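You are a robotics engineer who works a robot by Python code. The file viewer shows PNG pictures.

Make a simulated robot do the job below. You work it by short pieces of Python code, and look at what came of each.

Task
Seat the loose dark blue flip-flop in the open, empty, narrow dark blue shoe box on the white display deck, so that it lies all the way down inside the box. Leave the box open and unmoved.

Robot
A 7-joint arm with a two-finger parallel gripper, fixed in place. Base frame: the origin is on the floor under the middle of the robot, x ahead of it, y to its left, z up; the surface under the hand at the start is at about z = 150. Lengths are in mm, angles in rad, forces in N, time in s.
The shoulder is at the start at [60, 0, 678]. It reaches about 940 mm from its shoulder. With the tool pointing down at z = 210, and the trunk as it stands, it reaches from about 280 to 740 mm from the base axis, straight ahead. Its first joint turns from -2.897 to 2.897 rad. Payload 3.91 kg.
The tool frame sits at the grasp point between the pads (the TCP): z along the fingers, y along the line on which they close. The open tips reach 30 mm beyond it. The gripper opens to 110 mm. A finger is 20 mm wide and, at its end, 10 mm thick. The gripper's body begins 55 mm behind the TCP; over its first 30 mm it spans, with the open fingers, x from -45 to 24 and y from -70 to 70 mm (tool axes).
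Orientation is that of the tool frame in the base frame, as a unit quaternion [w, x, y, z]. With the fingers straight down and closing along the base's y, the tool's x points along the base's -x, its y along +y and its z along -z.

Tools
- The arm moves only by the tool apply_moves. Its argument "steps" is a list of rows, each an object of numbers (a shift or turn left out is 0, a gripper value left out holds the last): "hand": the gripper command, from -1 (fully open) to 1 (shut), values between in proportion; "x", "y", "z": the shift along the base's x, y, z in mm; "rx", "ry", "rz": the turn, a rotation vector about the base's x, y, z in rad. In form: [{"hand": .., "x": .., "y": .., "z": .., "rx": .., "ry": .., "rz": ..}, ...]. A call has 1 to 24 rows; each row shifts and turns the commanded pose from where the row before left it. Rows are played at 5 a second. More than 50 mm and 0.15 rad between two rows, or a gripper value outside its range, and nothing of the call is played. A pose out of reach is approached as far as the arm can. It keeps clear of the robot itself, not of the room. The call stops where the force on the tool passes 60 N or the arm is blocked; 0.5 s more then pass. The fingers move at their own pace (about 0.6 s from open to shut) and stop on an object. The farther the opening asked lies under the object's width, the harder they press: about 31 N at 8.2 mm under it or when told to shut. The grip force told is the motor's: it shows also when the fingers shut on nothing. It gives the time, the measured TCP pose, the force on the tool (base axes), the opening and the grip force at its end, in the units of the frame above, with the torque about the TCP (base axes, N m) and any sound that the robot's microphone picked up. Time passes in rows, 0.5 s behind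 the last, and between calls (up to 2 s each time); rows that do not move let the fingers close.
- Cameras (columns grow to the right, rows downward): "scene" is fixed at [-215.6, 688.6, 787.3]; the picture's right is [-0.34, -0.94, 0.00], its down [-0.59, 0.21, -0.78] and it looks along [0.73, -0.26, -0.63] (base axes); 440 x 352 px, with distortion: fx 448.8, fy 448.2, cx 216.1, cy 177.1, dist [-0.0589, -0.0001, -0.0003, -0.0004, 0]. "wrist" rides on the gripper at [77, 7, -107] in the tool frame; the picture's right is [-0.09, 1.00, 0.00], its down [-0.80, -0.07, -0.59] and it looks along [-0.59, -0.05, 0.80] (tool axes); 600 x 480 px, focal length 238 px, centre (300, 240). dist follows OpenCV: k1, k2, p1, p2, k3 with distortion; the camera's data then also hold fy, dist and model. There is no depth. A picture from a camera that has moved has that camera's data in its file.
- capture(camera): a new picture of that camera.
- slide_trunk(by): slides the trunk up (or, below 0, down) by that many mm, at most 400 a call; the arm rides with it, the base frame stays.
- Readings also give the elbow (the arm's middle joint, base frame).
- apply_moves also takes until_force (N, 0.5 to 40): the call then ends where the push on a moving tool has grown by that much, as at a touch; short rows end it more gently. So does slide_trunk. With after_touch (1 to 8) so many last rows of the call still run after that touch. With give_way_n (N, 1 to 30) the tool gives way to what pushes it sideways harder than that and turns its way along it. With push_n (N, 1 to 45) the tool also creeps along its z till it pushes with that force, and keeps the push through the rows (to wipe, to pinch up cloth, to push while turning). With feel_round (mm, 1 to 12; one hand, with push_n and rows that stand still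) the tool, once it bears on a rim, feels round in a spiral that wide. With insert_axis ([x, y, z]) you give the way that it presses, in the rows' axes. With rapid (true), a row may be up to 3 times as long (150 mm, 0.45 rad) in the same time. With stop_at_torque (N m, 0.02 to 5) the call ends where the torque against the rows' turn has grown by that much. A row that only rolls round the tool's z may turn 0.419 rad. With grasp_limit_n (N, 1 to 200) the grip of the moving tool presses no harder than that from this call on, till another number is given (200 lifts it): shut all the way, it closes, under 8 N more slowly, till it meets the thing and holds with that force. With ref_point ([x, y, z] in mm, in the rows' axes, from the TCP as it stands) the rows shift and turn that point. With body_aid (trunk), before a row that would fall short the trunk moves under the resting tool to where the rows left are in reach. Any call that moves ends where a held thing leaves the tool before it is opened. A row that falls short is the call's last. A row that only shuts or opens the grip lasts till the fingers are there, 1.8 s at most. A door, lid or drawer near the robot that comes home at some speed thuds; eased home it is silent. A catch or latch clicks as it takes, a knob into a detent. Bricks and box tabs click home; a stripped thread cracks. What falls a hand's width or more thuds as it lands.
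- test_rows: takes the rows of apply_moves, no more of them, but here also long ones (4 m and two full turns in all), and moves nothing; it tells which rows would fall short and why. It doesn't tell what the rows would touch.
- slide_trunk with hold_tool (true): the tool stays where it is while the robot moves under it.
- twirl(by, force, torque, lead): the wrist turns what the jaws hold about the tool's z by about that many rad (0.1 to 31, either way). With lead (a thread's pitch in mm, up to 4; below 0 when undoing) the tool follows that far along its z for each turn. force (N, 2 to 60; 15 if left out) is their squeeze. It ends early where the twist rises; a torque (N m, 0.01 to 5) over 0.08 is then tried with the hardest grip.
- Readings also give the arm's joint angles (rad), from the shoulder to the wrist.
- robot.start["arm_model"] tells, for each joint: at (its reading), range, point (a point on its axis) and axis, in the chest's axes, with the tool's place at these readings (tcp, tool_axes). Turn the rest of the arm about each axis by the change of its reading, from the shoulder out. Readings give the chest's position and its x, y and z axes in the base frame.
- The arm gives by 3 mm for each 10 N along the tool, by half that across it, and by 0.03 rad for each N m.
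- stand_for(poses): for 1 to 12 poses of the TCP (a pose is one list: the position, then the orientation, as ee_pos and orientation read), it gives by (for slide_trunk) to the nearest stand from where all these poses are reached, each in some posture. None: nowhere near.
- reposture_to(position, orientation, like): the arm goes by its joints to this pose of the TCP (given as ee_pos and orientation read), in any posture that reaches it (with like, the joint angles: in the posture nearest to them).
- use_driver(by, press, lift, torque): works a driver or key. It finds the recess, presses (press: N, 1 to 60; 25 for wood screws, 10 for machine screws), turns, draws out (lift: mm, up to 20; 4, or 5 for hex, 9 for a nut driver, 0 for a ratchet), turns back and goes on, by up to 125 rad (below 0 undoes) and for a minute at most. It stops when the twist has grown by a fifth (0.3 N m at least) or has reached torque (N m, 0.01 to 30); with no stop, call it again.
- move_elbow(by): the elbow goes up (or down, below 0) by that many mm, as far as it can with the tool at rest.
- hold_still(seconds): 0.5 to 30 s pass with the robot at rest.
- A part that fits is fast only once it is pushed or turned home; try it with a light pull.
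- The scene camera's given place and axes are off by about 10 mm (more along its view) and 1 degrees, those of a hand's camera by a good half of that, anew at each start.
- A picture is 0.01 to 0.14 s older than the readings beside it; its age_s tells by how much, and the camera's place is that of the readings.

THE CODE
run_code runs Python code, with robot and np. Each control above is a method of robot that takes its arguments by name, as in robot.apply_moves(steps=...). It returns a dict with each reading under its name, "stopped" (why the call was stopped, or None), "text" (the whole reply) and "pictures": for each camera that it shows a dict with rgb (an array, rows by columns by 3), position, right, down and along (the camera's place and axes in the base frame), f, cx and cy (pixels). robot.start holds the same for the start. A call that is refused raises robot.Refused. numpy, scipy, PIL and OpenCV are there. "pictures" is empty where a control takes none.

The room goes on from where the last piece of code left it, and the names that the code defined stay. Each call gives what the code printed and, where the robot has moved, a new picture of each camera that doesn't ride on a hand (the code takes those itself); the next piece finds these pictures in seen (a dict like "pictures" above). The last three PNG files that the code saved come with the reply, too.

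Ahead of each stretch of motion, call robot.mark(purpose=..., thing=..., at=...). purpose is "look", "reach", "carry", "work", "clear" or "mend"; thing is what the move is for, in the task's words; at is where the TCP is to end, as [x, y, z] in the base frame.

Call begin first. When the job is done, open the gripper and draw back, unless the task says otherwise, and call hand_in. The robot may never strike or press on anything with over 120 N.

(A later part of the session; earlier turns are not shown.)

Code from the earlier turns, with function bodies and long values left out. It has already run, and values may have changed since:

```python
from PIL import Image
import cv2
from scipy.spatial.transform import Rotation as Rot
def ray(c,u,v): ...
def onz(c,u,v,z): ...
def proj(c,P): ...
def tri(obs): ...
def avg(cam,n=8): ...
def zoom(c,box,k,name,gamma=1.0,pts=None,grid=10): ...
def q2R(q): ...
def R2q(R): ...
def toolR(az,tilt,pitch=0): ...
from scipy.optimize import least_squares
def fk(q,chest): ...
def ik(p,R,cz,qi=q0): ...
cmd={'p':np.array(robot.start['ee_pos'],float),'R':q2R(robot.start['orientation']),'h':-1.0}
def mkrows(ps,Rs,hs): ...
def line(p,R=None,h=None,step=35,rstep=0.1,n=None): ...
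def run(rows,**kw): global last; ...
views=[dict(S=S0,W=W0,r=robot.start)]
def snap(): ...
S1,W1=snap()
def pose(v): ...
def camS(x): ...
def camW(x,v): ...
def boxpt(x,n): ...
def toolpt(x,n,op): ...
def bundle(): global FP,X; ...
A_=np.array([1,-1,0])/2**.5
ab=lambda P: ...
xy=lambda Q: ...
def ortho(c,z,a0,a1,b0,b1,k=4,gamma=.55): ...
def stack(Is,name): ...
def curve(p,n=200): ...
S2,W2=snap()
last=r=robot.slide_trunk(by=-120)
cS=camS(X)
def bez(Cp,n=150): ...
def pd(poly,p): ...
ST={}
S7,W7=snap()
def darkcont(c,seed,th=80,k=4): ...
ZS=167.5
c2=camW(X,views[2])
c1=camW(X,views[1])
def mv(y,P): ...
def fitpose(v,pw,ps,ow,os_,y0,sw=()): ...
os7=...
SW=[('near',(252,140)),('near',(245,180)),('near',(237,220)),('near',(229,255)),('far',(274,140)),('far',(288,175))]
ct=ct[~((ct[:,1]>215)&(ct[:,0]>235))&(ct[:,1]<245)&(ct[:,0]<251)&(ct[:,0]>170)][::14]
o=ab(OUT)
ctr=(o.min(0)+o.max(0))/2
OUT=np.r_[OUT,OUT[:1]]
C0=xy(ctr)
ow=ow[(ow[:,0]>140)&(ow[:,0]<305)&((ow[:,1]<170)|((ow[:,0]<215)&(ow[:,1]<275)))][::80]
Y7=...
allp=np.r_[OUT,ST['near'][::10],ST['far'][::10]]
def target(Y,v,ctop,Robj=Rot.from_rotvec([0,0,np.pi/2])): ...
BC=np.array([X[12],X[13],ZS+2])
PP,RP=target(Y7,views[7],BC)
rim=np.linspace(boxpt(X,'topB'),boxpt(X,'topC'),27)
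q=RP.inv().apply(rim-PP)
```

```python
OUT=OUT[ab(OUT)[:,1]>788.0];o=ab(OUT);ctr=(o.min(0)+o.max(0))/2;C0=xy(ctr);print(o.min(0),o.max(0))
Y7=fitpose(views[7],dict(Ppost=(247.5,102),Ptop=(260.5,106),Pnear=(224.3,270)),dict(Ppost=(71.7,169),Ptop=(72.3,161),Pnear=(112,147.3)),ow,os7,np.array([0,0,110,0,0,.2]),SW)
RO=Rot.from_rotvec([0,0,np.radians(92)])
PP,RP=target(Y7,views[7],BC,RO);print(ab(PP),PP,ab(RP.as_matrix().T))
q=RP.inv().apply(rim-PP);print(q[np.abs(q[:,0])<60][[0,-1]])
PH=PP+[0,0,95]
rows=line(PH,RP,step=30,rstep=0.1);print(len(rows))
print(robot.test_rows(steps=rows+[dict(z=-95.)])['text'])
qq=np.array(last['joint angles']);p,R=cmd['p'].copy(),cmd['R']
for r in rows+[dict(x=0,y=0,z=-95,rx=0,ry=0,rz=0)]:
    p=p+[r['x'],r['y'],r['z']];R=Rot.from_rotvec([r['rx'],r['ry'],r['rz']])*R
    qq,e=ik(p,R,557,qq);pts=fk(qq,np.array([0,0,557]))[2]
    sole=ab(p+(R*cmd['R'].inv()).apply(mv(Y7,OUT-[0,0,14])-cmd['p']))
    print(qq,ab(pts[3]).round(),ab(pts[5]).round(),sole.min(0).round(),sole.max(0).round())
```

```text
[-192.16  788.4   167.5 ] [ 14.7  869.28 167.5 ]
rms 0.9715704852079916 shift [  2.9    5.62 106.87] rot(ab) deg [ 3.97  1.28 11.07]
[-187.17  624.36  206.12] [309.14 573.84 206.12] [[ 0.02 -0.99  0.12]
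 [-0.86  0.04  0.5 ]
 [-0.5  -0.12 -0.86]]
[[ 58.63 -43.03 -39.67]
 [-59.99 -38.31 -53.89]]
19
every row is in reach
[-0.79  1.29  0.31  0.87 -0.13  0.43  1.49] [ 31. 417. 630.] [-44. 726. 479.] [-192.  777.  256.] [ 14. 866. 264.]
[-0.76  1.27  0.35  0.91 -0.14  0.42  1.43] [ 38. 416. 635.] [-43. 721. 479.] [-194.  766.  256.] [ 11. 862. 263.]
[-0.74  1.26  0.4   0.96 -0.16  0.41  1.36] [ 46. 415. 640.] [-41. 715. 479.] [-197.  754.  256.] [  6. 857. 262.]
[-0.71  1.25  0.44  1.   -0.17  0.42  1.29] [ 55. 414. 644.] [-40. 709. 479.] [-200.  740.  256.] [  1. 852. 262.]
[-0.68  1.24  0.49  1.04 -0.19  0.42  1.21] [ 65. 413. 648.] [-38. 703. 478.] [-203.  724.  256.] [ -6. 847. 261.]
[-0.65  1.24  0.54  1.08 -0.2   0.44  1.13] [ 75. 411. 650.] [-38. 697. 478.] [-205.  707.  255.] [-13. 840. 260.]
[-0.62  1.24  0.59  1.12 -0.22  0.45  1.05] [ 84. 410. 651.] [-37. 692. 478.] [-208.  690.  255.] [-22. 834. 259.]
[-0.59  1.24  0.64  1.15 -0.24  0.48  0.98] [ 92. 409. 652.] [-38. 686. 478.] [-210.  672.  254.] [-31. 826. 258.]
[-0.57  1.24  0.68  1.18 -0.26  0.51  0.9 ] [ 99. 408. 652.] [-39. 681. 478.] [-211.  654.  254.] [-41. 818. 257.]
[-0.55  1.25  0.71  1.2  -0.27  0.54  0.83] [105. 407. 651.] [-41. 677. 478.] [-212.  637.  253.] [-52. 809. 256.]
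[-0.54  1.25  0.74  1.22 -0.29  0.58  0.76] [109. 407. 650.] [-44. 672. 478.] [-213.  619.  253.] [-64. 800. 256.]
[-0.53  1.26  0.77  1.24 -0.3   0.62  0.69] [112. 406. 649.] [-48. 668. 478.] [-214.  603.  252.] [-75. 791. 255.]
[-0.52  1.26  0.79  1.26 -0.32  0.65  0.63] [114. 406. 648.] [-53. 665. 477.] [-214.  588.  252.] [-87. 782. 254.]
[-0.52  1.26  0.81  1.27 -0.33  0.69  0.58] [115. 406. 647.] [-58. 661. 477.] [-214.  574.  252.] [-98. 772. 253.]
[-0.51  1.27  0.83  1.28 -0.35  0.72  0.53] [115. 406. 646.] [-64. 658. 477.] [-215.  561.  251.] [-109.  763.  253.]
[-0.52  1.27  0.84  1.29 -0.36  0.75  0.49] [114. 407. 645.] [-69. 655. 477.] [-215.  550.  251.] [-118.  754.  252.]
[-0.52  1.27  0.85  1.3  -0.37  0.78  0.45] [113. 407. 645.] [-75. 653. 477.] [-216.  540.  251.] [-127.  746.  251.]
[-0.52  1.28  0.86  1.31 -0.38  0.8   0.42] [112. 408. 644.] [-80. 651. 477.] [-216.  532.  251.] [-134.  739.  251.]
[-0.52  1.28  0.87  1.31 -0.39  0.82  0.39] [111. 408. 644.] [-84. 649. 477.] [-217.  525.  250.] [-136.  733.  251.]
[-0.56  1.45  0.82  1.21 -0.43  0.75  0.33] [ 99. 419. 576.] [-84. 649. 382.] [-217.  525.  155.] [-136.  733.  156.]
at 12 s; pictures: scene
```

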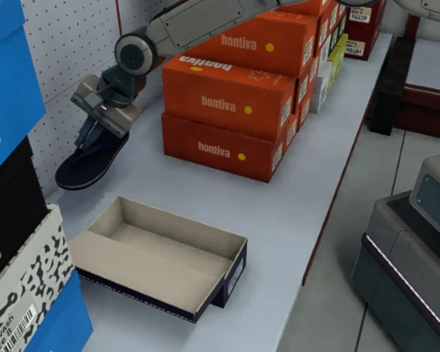

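```python
PP=PP-1.5*A_
robot.mark(purpose='carry',thing='dark blue flip-flop',at=[float(v) for v in PP])
run(line(PP+[0,0,90],RP,step=30,rstep=0.11))
S8,W8=snap()
def carry(Y,v0,v1):
    p0,T0=pose(v0);p1,T1=pose(v1);D=T1*T0.inv()
    return np.r_[p1+D.apply(C0+Y[:3]-p0)-C0,(D*Rot.from_rotvec(Y[3:])).as_rotvec()]
Y8=carry(Y7,views[7],views[8])
allp=np.r_[OUT,ST['near'][::10],ST['far'][::10]]
bx=np.concatenate([np.linspace(boxpt(X,'top'+a),boxpt(X,'top'+b),15) for a,b in('AB','BC','CD','DA')])
zoom(W8,(0,0,600,330),2,'b.png',0.6,pts=proj(camW(X,views[8]),np.r_[mv(Y8,allp),bx]),grid=20)
zoom(S8,(70,130,270,320),6,'c.png',0.6,pts=proj(cS,np.r_[mv(Y8,allp),bx]))
```

```text
time_s: 15.9
ee_pos: [309.1, 573.2, 298.6]
orientation: [-0.161, -0.363, 0.892, 0.218]
wrist_force: [0.2, 0.2, -0.6]
moment: [-0.02, 0.02, 0.04]
opening: 3.2
grip_force: 30.9
joint angles: [-0.522, 1.285, 0.871, 1.309, -0.389, 0.826, 0.396]
elbow: [368.0, 209.6, 642.9]
joints allow a turn about the tool's z of: [3.316, -3.84]
trunk travel left (down, up): [-3.0, 607.0]
chest position: [-1.0, 0.2, 556.1]
chest axes: [[1.0, 0.0, -0.0001], [0.0, 1.0, -0.0003], [0.0001, 0.0003, 1.0]]
at 16 s; pictures: scene, b.png, c.png
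```

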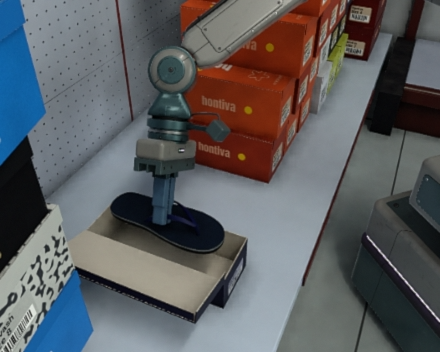

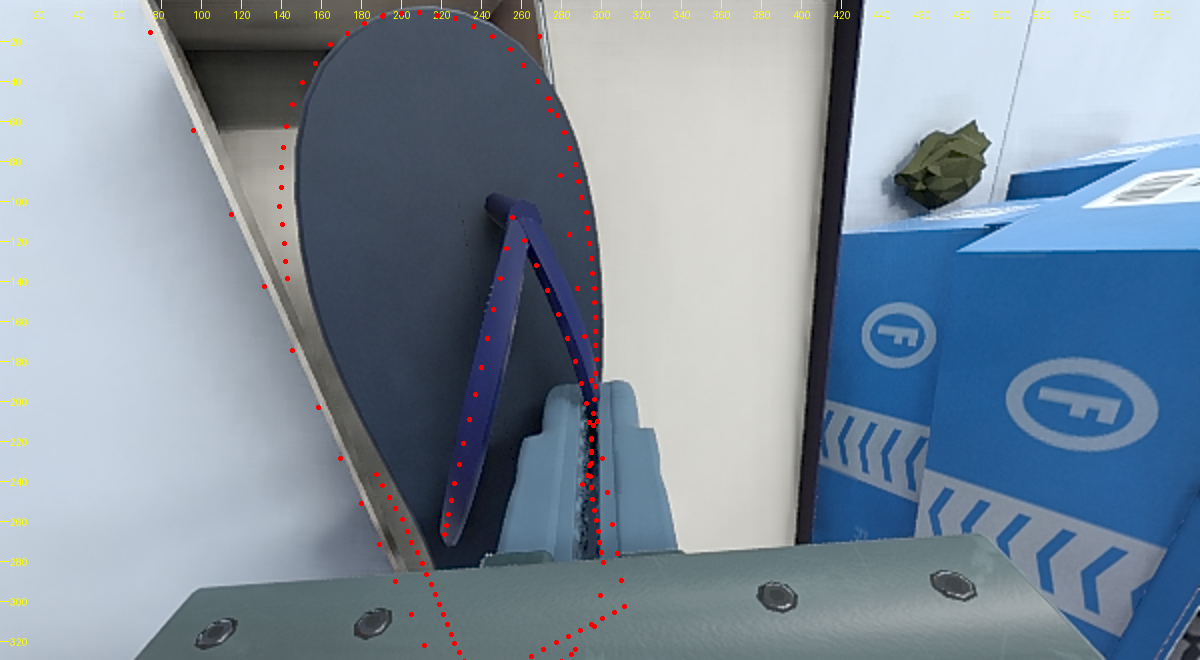

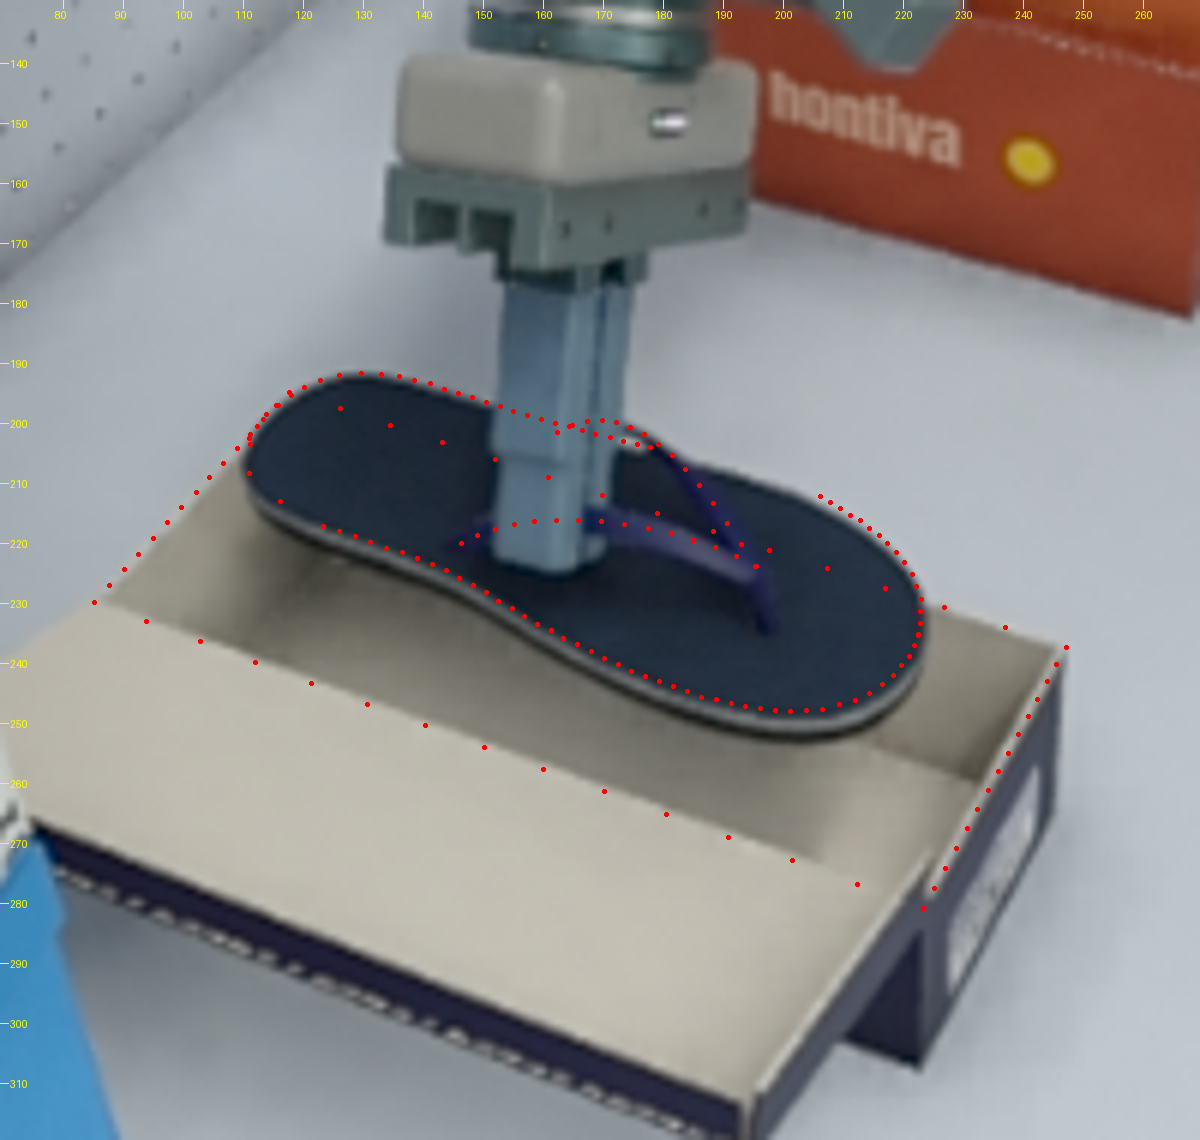

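```python
for v in views:
    p,T=pose(v);print(T.inv().apply(v['W']['position']-p),T.inv().apply(v['W']['along'])*100)
ow8=ow+[1.0,0]
os8=[(110.2,206),(114,198),(122,192.8),(130,191.5),(143,194.5),(190,207.5),(205,212.5),(217,221),(223,233),(218,243),(203,248.3),(185,245.5),(165,237),(145,225.5),(125,218),(115,213)]
Y8=fitpose(views[8],dict(Ppost=(248,102),Ptop=(261,106),Pnear=(224.5,270)),dict(Ppost=(197.3,233.5),Ptop=(196,225),Pfar=(145.5,220.5)),ow8,os8,Y8,SW)
so=ab(mv(Y8,OUT));print('sole',so.min(0),so.max(0))
c8=camW(X,views[8])
I=ortho(c8,X[18]+X[17],-250,-100,490,720,k=5,gamma=.9);I.save('a.png')
zoom(W8,(60,0,310,290),4,'b.png',0.8,pts=proj(c8,mv(Y8,allp)))
```

```text
[  77.8     6.68 -108.71] [-59.24  -5.    80.41]
[  77.47    7.55 -108.48] [-59.14  -5.21  80.47]
[  77.15    7.66 -108.19] [-59.21  -5.15  80.43]
[  78.33    8.13 -109.06] [-58.91  -5.22  80.64]
[  79.18    7.19 -108.63] [-59.28  -5.18  80.37]
[  78.17    6.65 -109.01] [-59.17  -5.    80.46]
[  76.04    7.2  -107.86] [-59.08  -5.17  80.53]
[  77.32    7.26 -108.31] [-59.24  -5.42  80.39]
[  77.94    9.5  -107.07] [-59.21  -5.28  80.42]
rms 1.034184580222309 shift [ -92.02 -201.05   95.89] rot(ab) deg [ 1.03  0.63 91.9 ]
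sole [-219.19  524.19  262.38] [-138.85  731.5   264.12]
at 16 s; pictures: a.png, b.png
```

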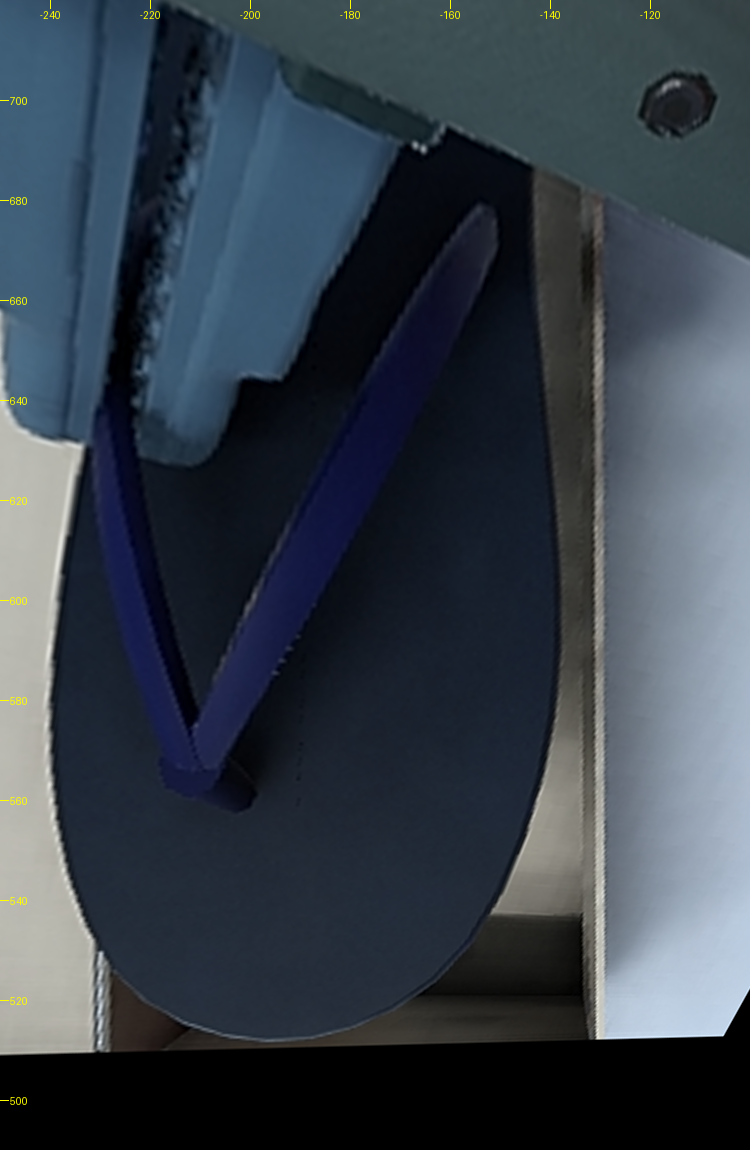

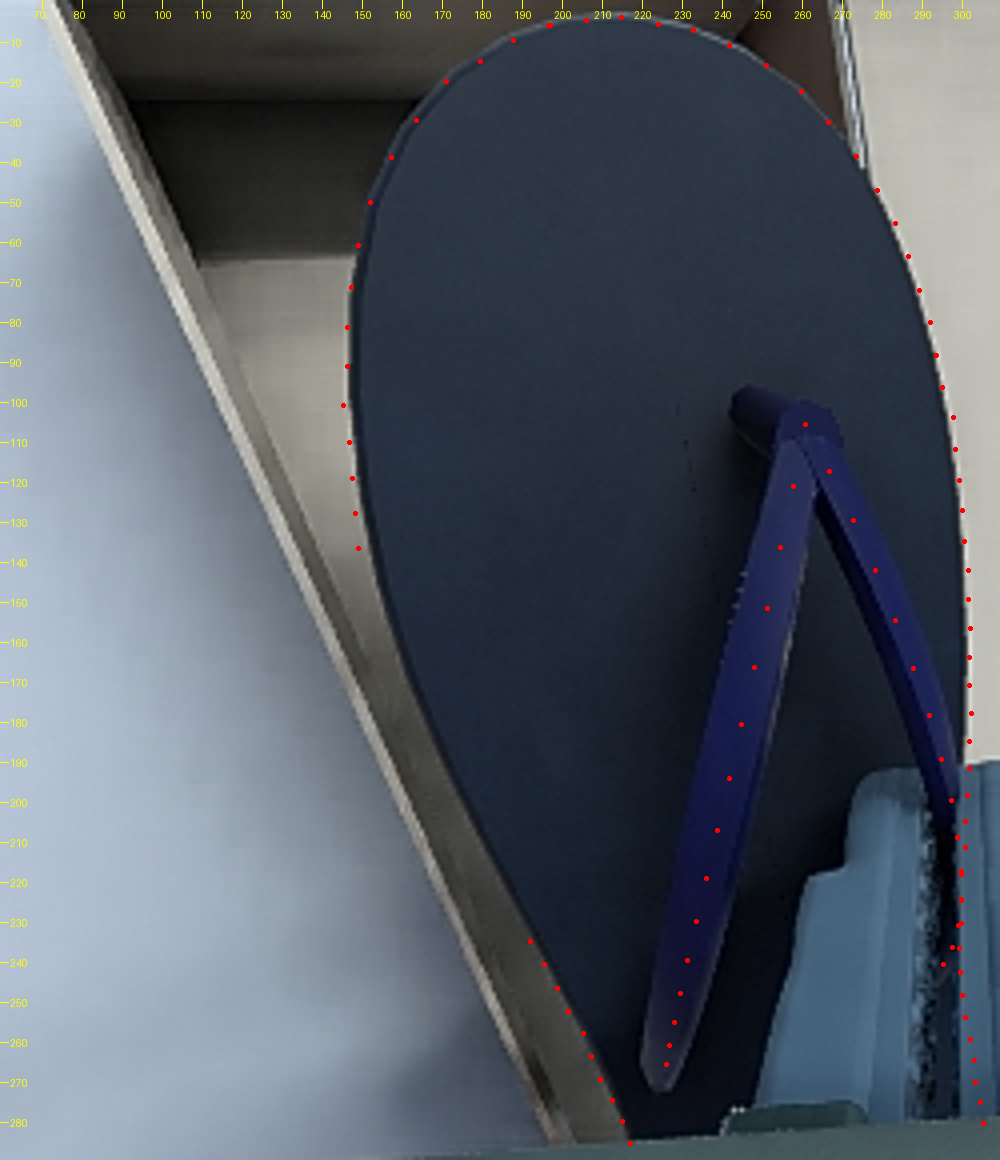

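```python
p8=cmd['p'].copy()
run(line(p8-[0,0,74],step=18))
rows=[dict(hand=1.0,z=-4.)]*3+[dict(hand=1.0,z=-2.)]*8
run(rows,until_force=3.0)
S9,W9=snap()
Y9=carry(Y8,views[8],views[9]);so=ab(mv(Y9,OUT));print('sole',so.min(0),so.max(0))
zoom(W9,(0,0,600,330),2,'b.png',0.6,grid=20)
zoom(S9,(70,130,270,320),6,'c.png',0.6,pts=proj(cS,bx))
```

```text
time_s: 17.5
ee_pos: [309.3, 573.6, 224.3]
orientation: [-0.161, -0.363, 0.892, 0.218]
wrist_force: [0.5, -0.1, -1.1]
moment: [0.0, 0.01, 0.0]
opening: 3.2
grip_force: 31.1
joint angles: [-0.545, 1.426, 0.843, 1.239, -0.442, 0.768, 0.356]
elbow: [371.2, 219.5, 588.8]
joints allow a turn about the tool's z of: [3.491, -3.665]
trunk travel left (down, up): [-3.0, 607.0]
chest position: [-0.5, -0.7, 557.9]
chest axes: [[1.0, 0.0, -0.0001], [0.0, 1.0, -0.0003], [0.0001, 0.0003, 1.0]]
time_s: 19.5
ee_pos: [308.6, 572.9, 207.7]
orientation: [-0.161, -0.362, 0.892, 0.216]
wrist_force: [0.0, 0.4, 1.4]
moment: [-0.08, 0.03, 0.02]
opening: 3.2
grip_force: 30.8
joint angles: [-0.557, 1.457, 0.831, 1.213, -0.443, 0.759, 0.342]
elbow: [369.6, 224.2, 575.2]
joints allow a turn about the tool's z of: [3.491, -3.665]
trunk travel left (down, up): [-3.0, 607.0]
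chest position: [-0.6, -0.7, 557.9]
chest axes: [[1.0, 0.0001, 0.0], [-0.0001, 1.0, -0.0002], [0.0, 0.0002, 1.0]]
stopped in row 7: the force on the tool changed by as much as was asked; the commanded pose now lies on the row's line, as far along as the tool got
sole [-219.28  523.55  171.75] [-138.93  730.85  173.01]
at 19 s; pictures: scene, b.png, c.png
```

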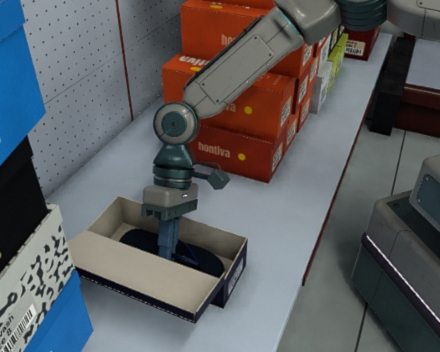

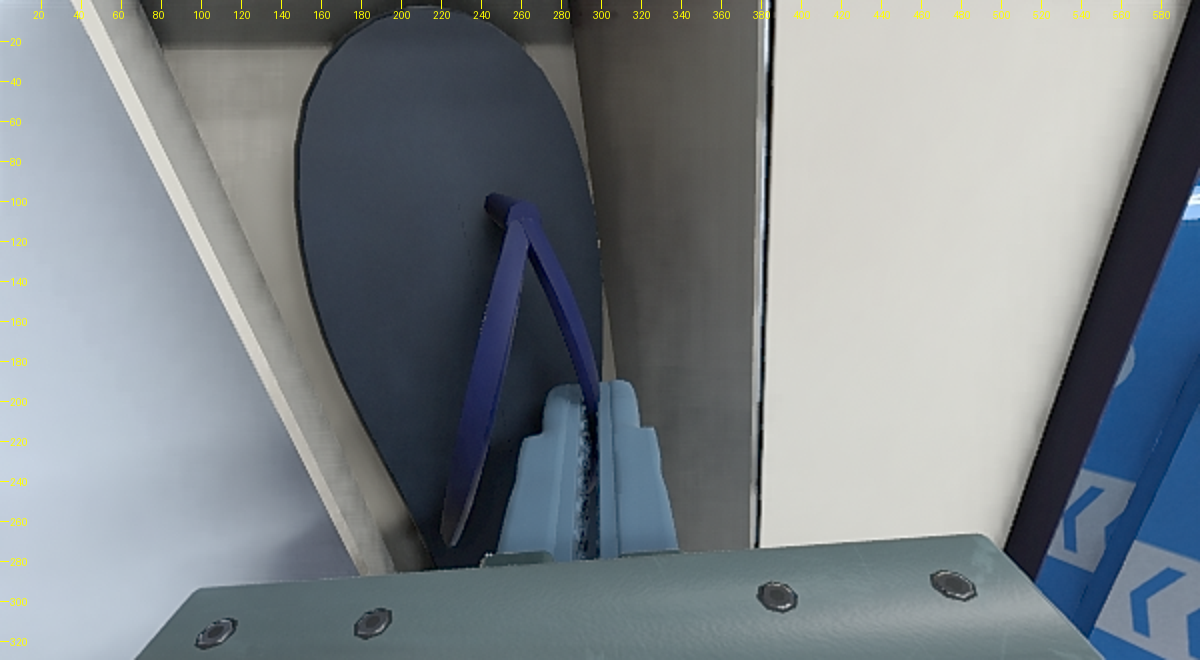

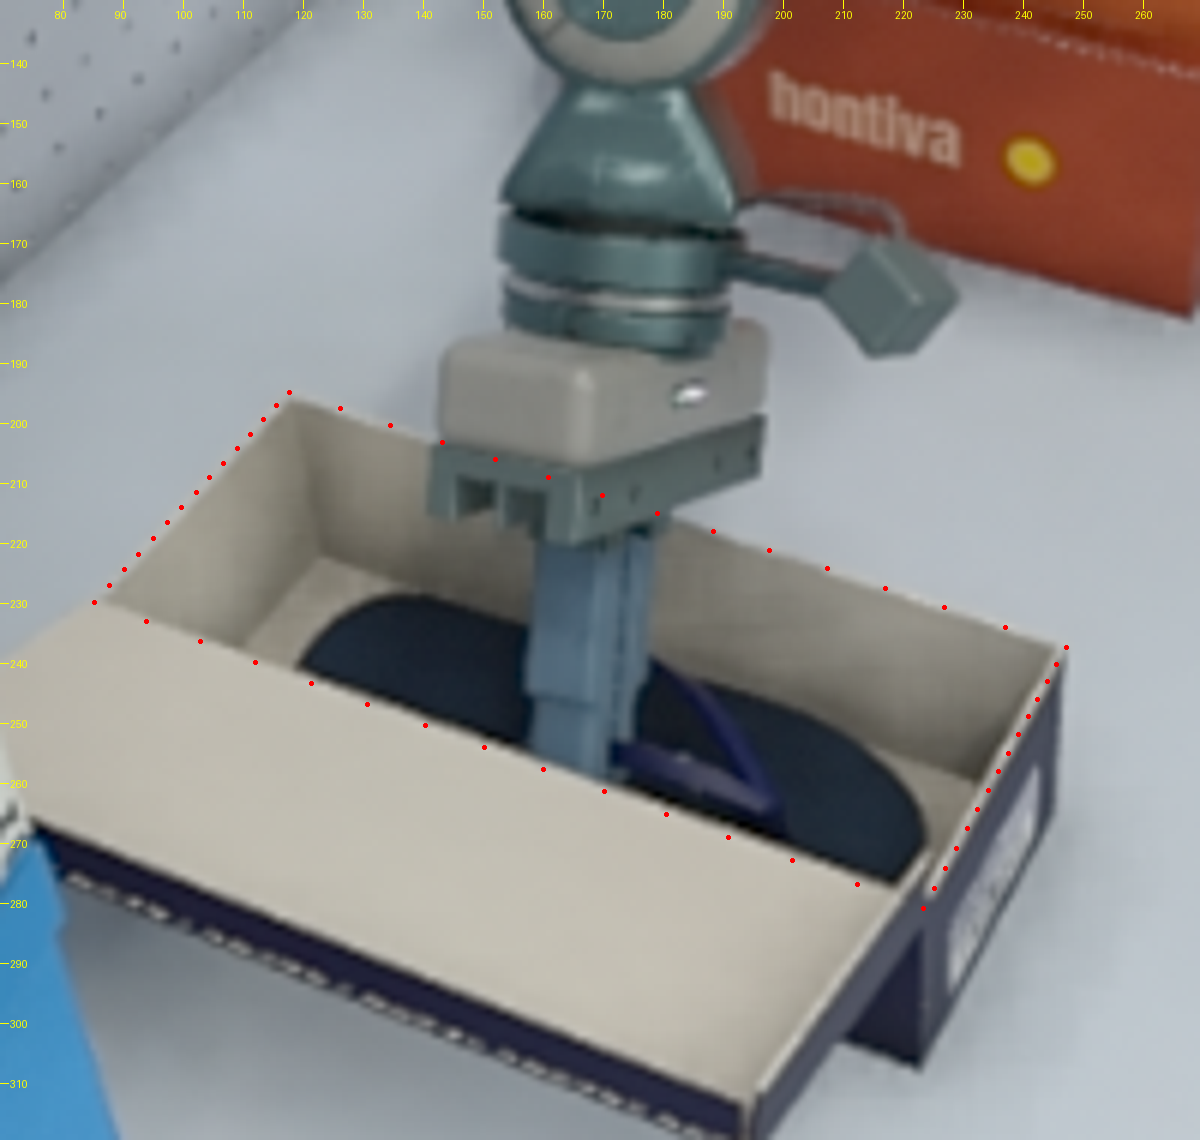

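```python
zt=cmd['R'].as_matrix()[:,2];p9=cmd['p'].copy()
end=p9-150*zt
robot.mark(purpose='clear',thing='dark blue flip-flop',at=[float(v) for v in end])
h=1-2*15/110
run([dict(hand=h)])
ds=[5,13,24,38,56,78,102,124,141,150]
hs=[h]*5+[.4,0,-.4,-.8,-1]
run(mkrows([p9-d*zt for d in ds],[cmd['R']]*10,hs))
S10,W10=snap()
zoom(W10,(0,0,600,330),2,'b.png',0.6,grid=20,pts=proj(camW(X,views[10]),np.r_[mv(Y9,OUT[::3]),bx]))
zoom(S10,(50,130,270,335),5,'c.png',0.6,pts=proj(cS,np.r_[mv(Y9,OUT[::3]),bx]))
d=np.abs(S10['rgb']-S1['rgb']).mean(2)
Image.fromarray(np.clip(d*4,0,255).astype(np.uint8)).resize((880,704)).save('d.png')
```

```text
time_s: 20.1
ee_pos: [309.2, 573.1, 207.2]
orientation: [-0.159, -0.363, 0.891, 0.22]
wrist_force: [0.5, 0.2, -0.3]
mean force: [0.12, -0.23, 0.02]
moment: [-0.01, 0.02, 0.03]
opening: 15.5
grip_force: 0.1
joint angles: [-0.552, 1.457, 0.833, 1.22, -0.445, 0.749, 0.339]
elbow: [369.5, 220.2, 578.1]
joints allow a turn about the tool's z of: [3.491, -3.665]
trunk travel left (down, up): [-3.0, 607.0]
chest position: [-0.6, -0.7, 557.9]
chest axes: [[1.0, -0.0001, -0.0001], [0.0001, 1.0, -0.0003], [0.0001, 0.0003, 1.0]]
time_s: 22.6
ee_pos: [376.6, 534.0, 335.7]
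orientation: [-0.158, -0.364, 0.892, 0.217]
wrist_force: [-0.2, 0.0, 0.4]
moment: [0.06, 0.02, 0.04]
opening: 109.7
grip_force: 0.0
joint angles: [-0.398, 1.236, 0.894, 1.29, -0.363, 0.942, 0.3]
elbow: [386.6, 169.1, 659.4]
joints allow a turn about the tool's z of: [3.316, -3.665]
trunk travel left (down, up): [-3.0, 607.0]
chest position: [-0.6, -0.7, 557.9]
chest axes: [[1.0, 0.0, -0.0001], [0.0, 1.0, -0.0003], [0.0001, 0.0003, 1.0]]
at 23 s; pictures: scene, b.png, c.png, d.png
```

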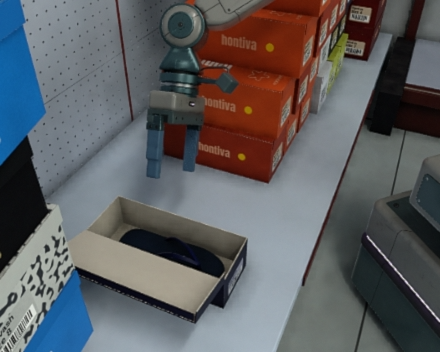

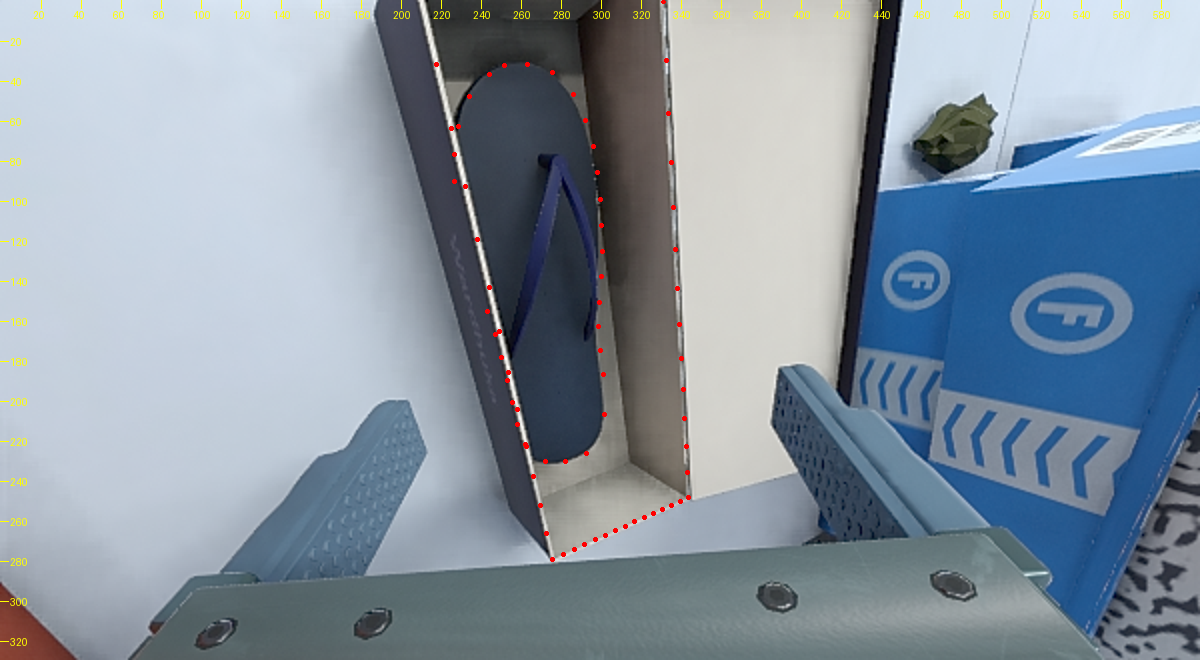

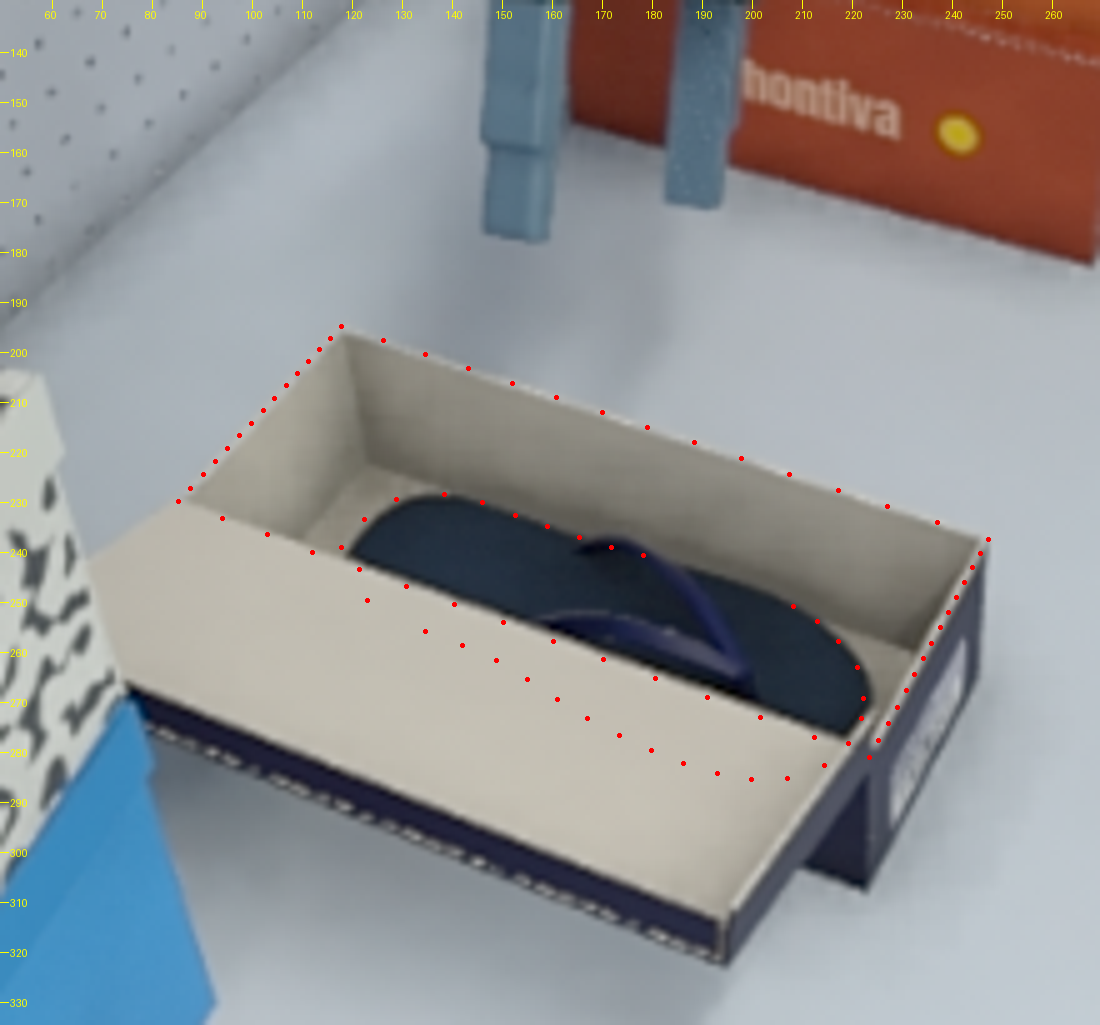

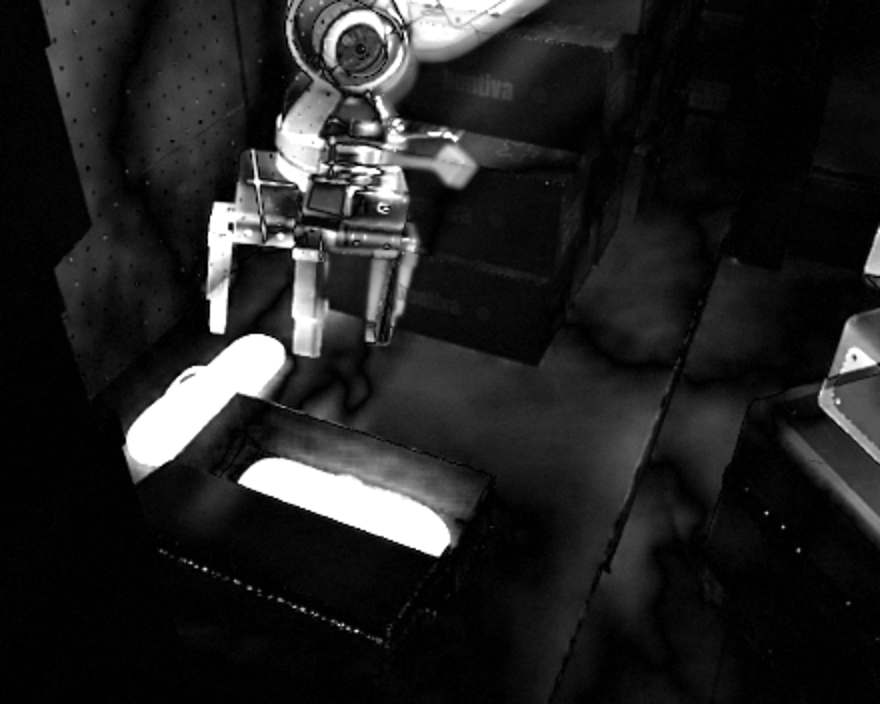

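Request:
hand_in()

```text
Handed in.
```

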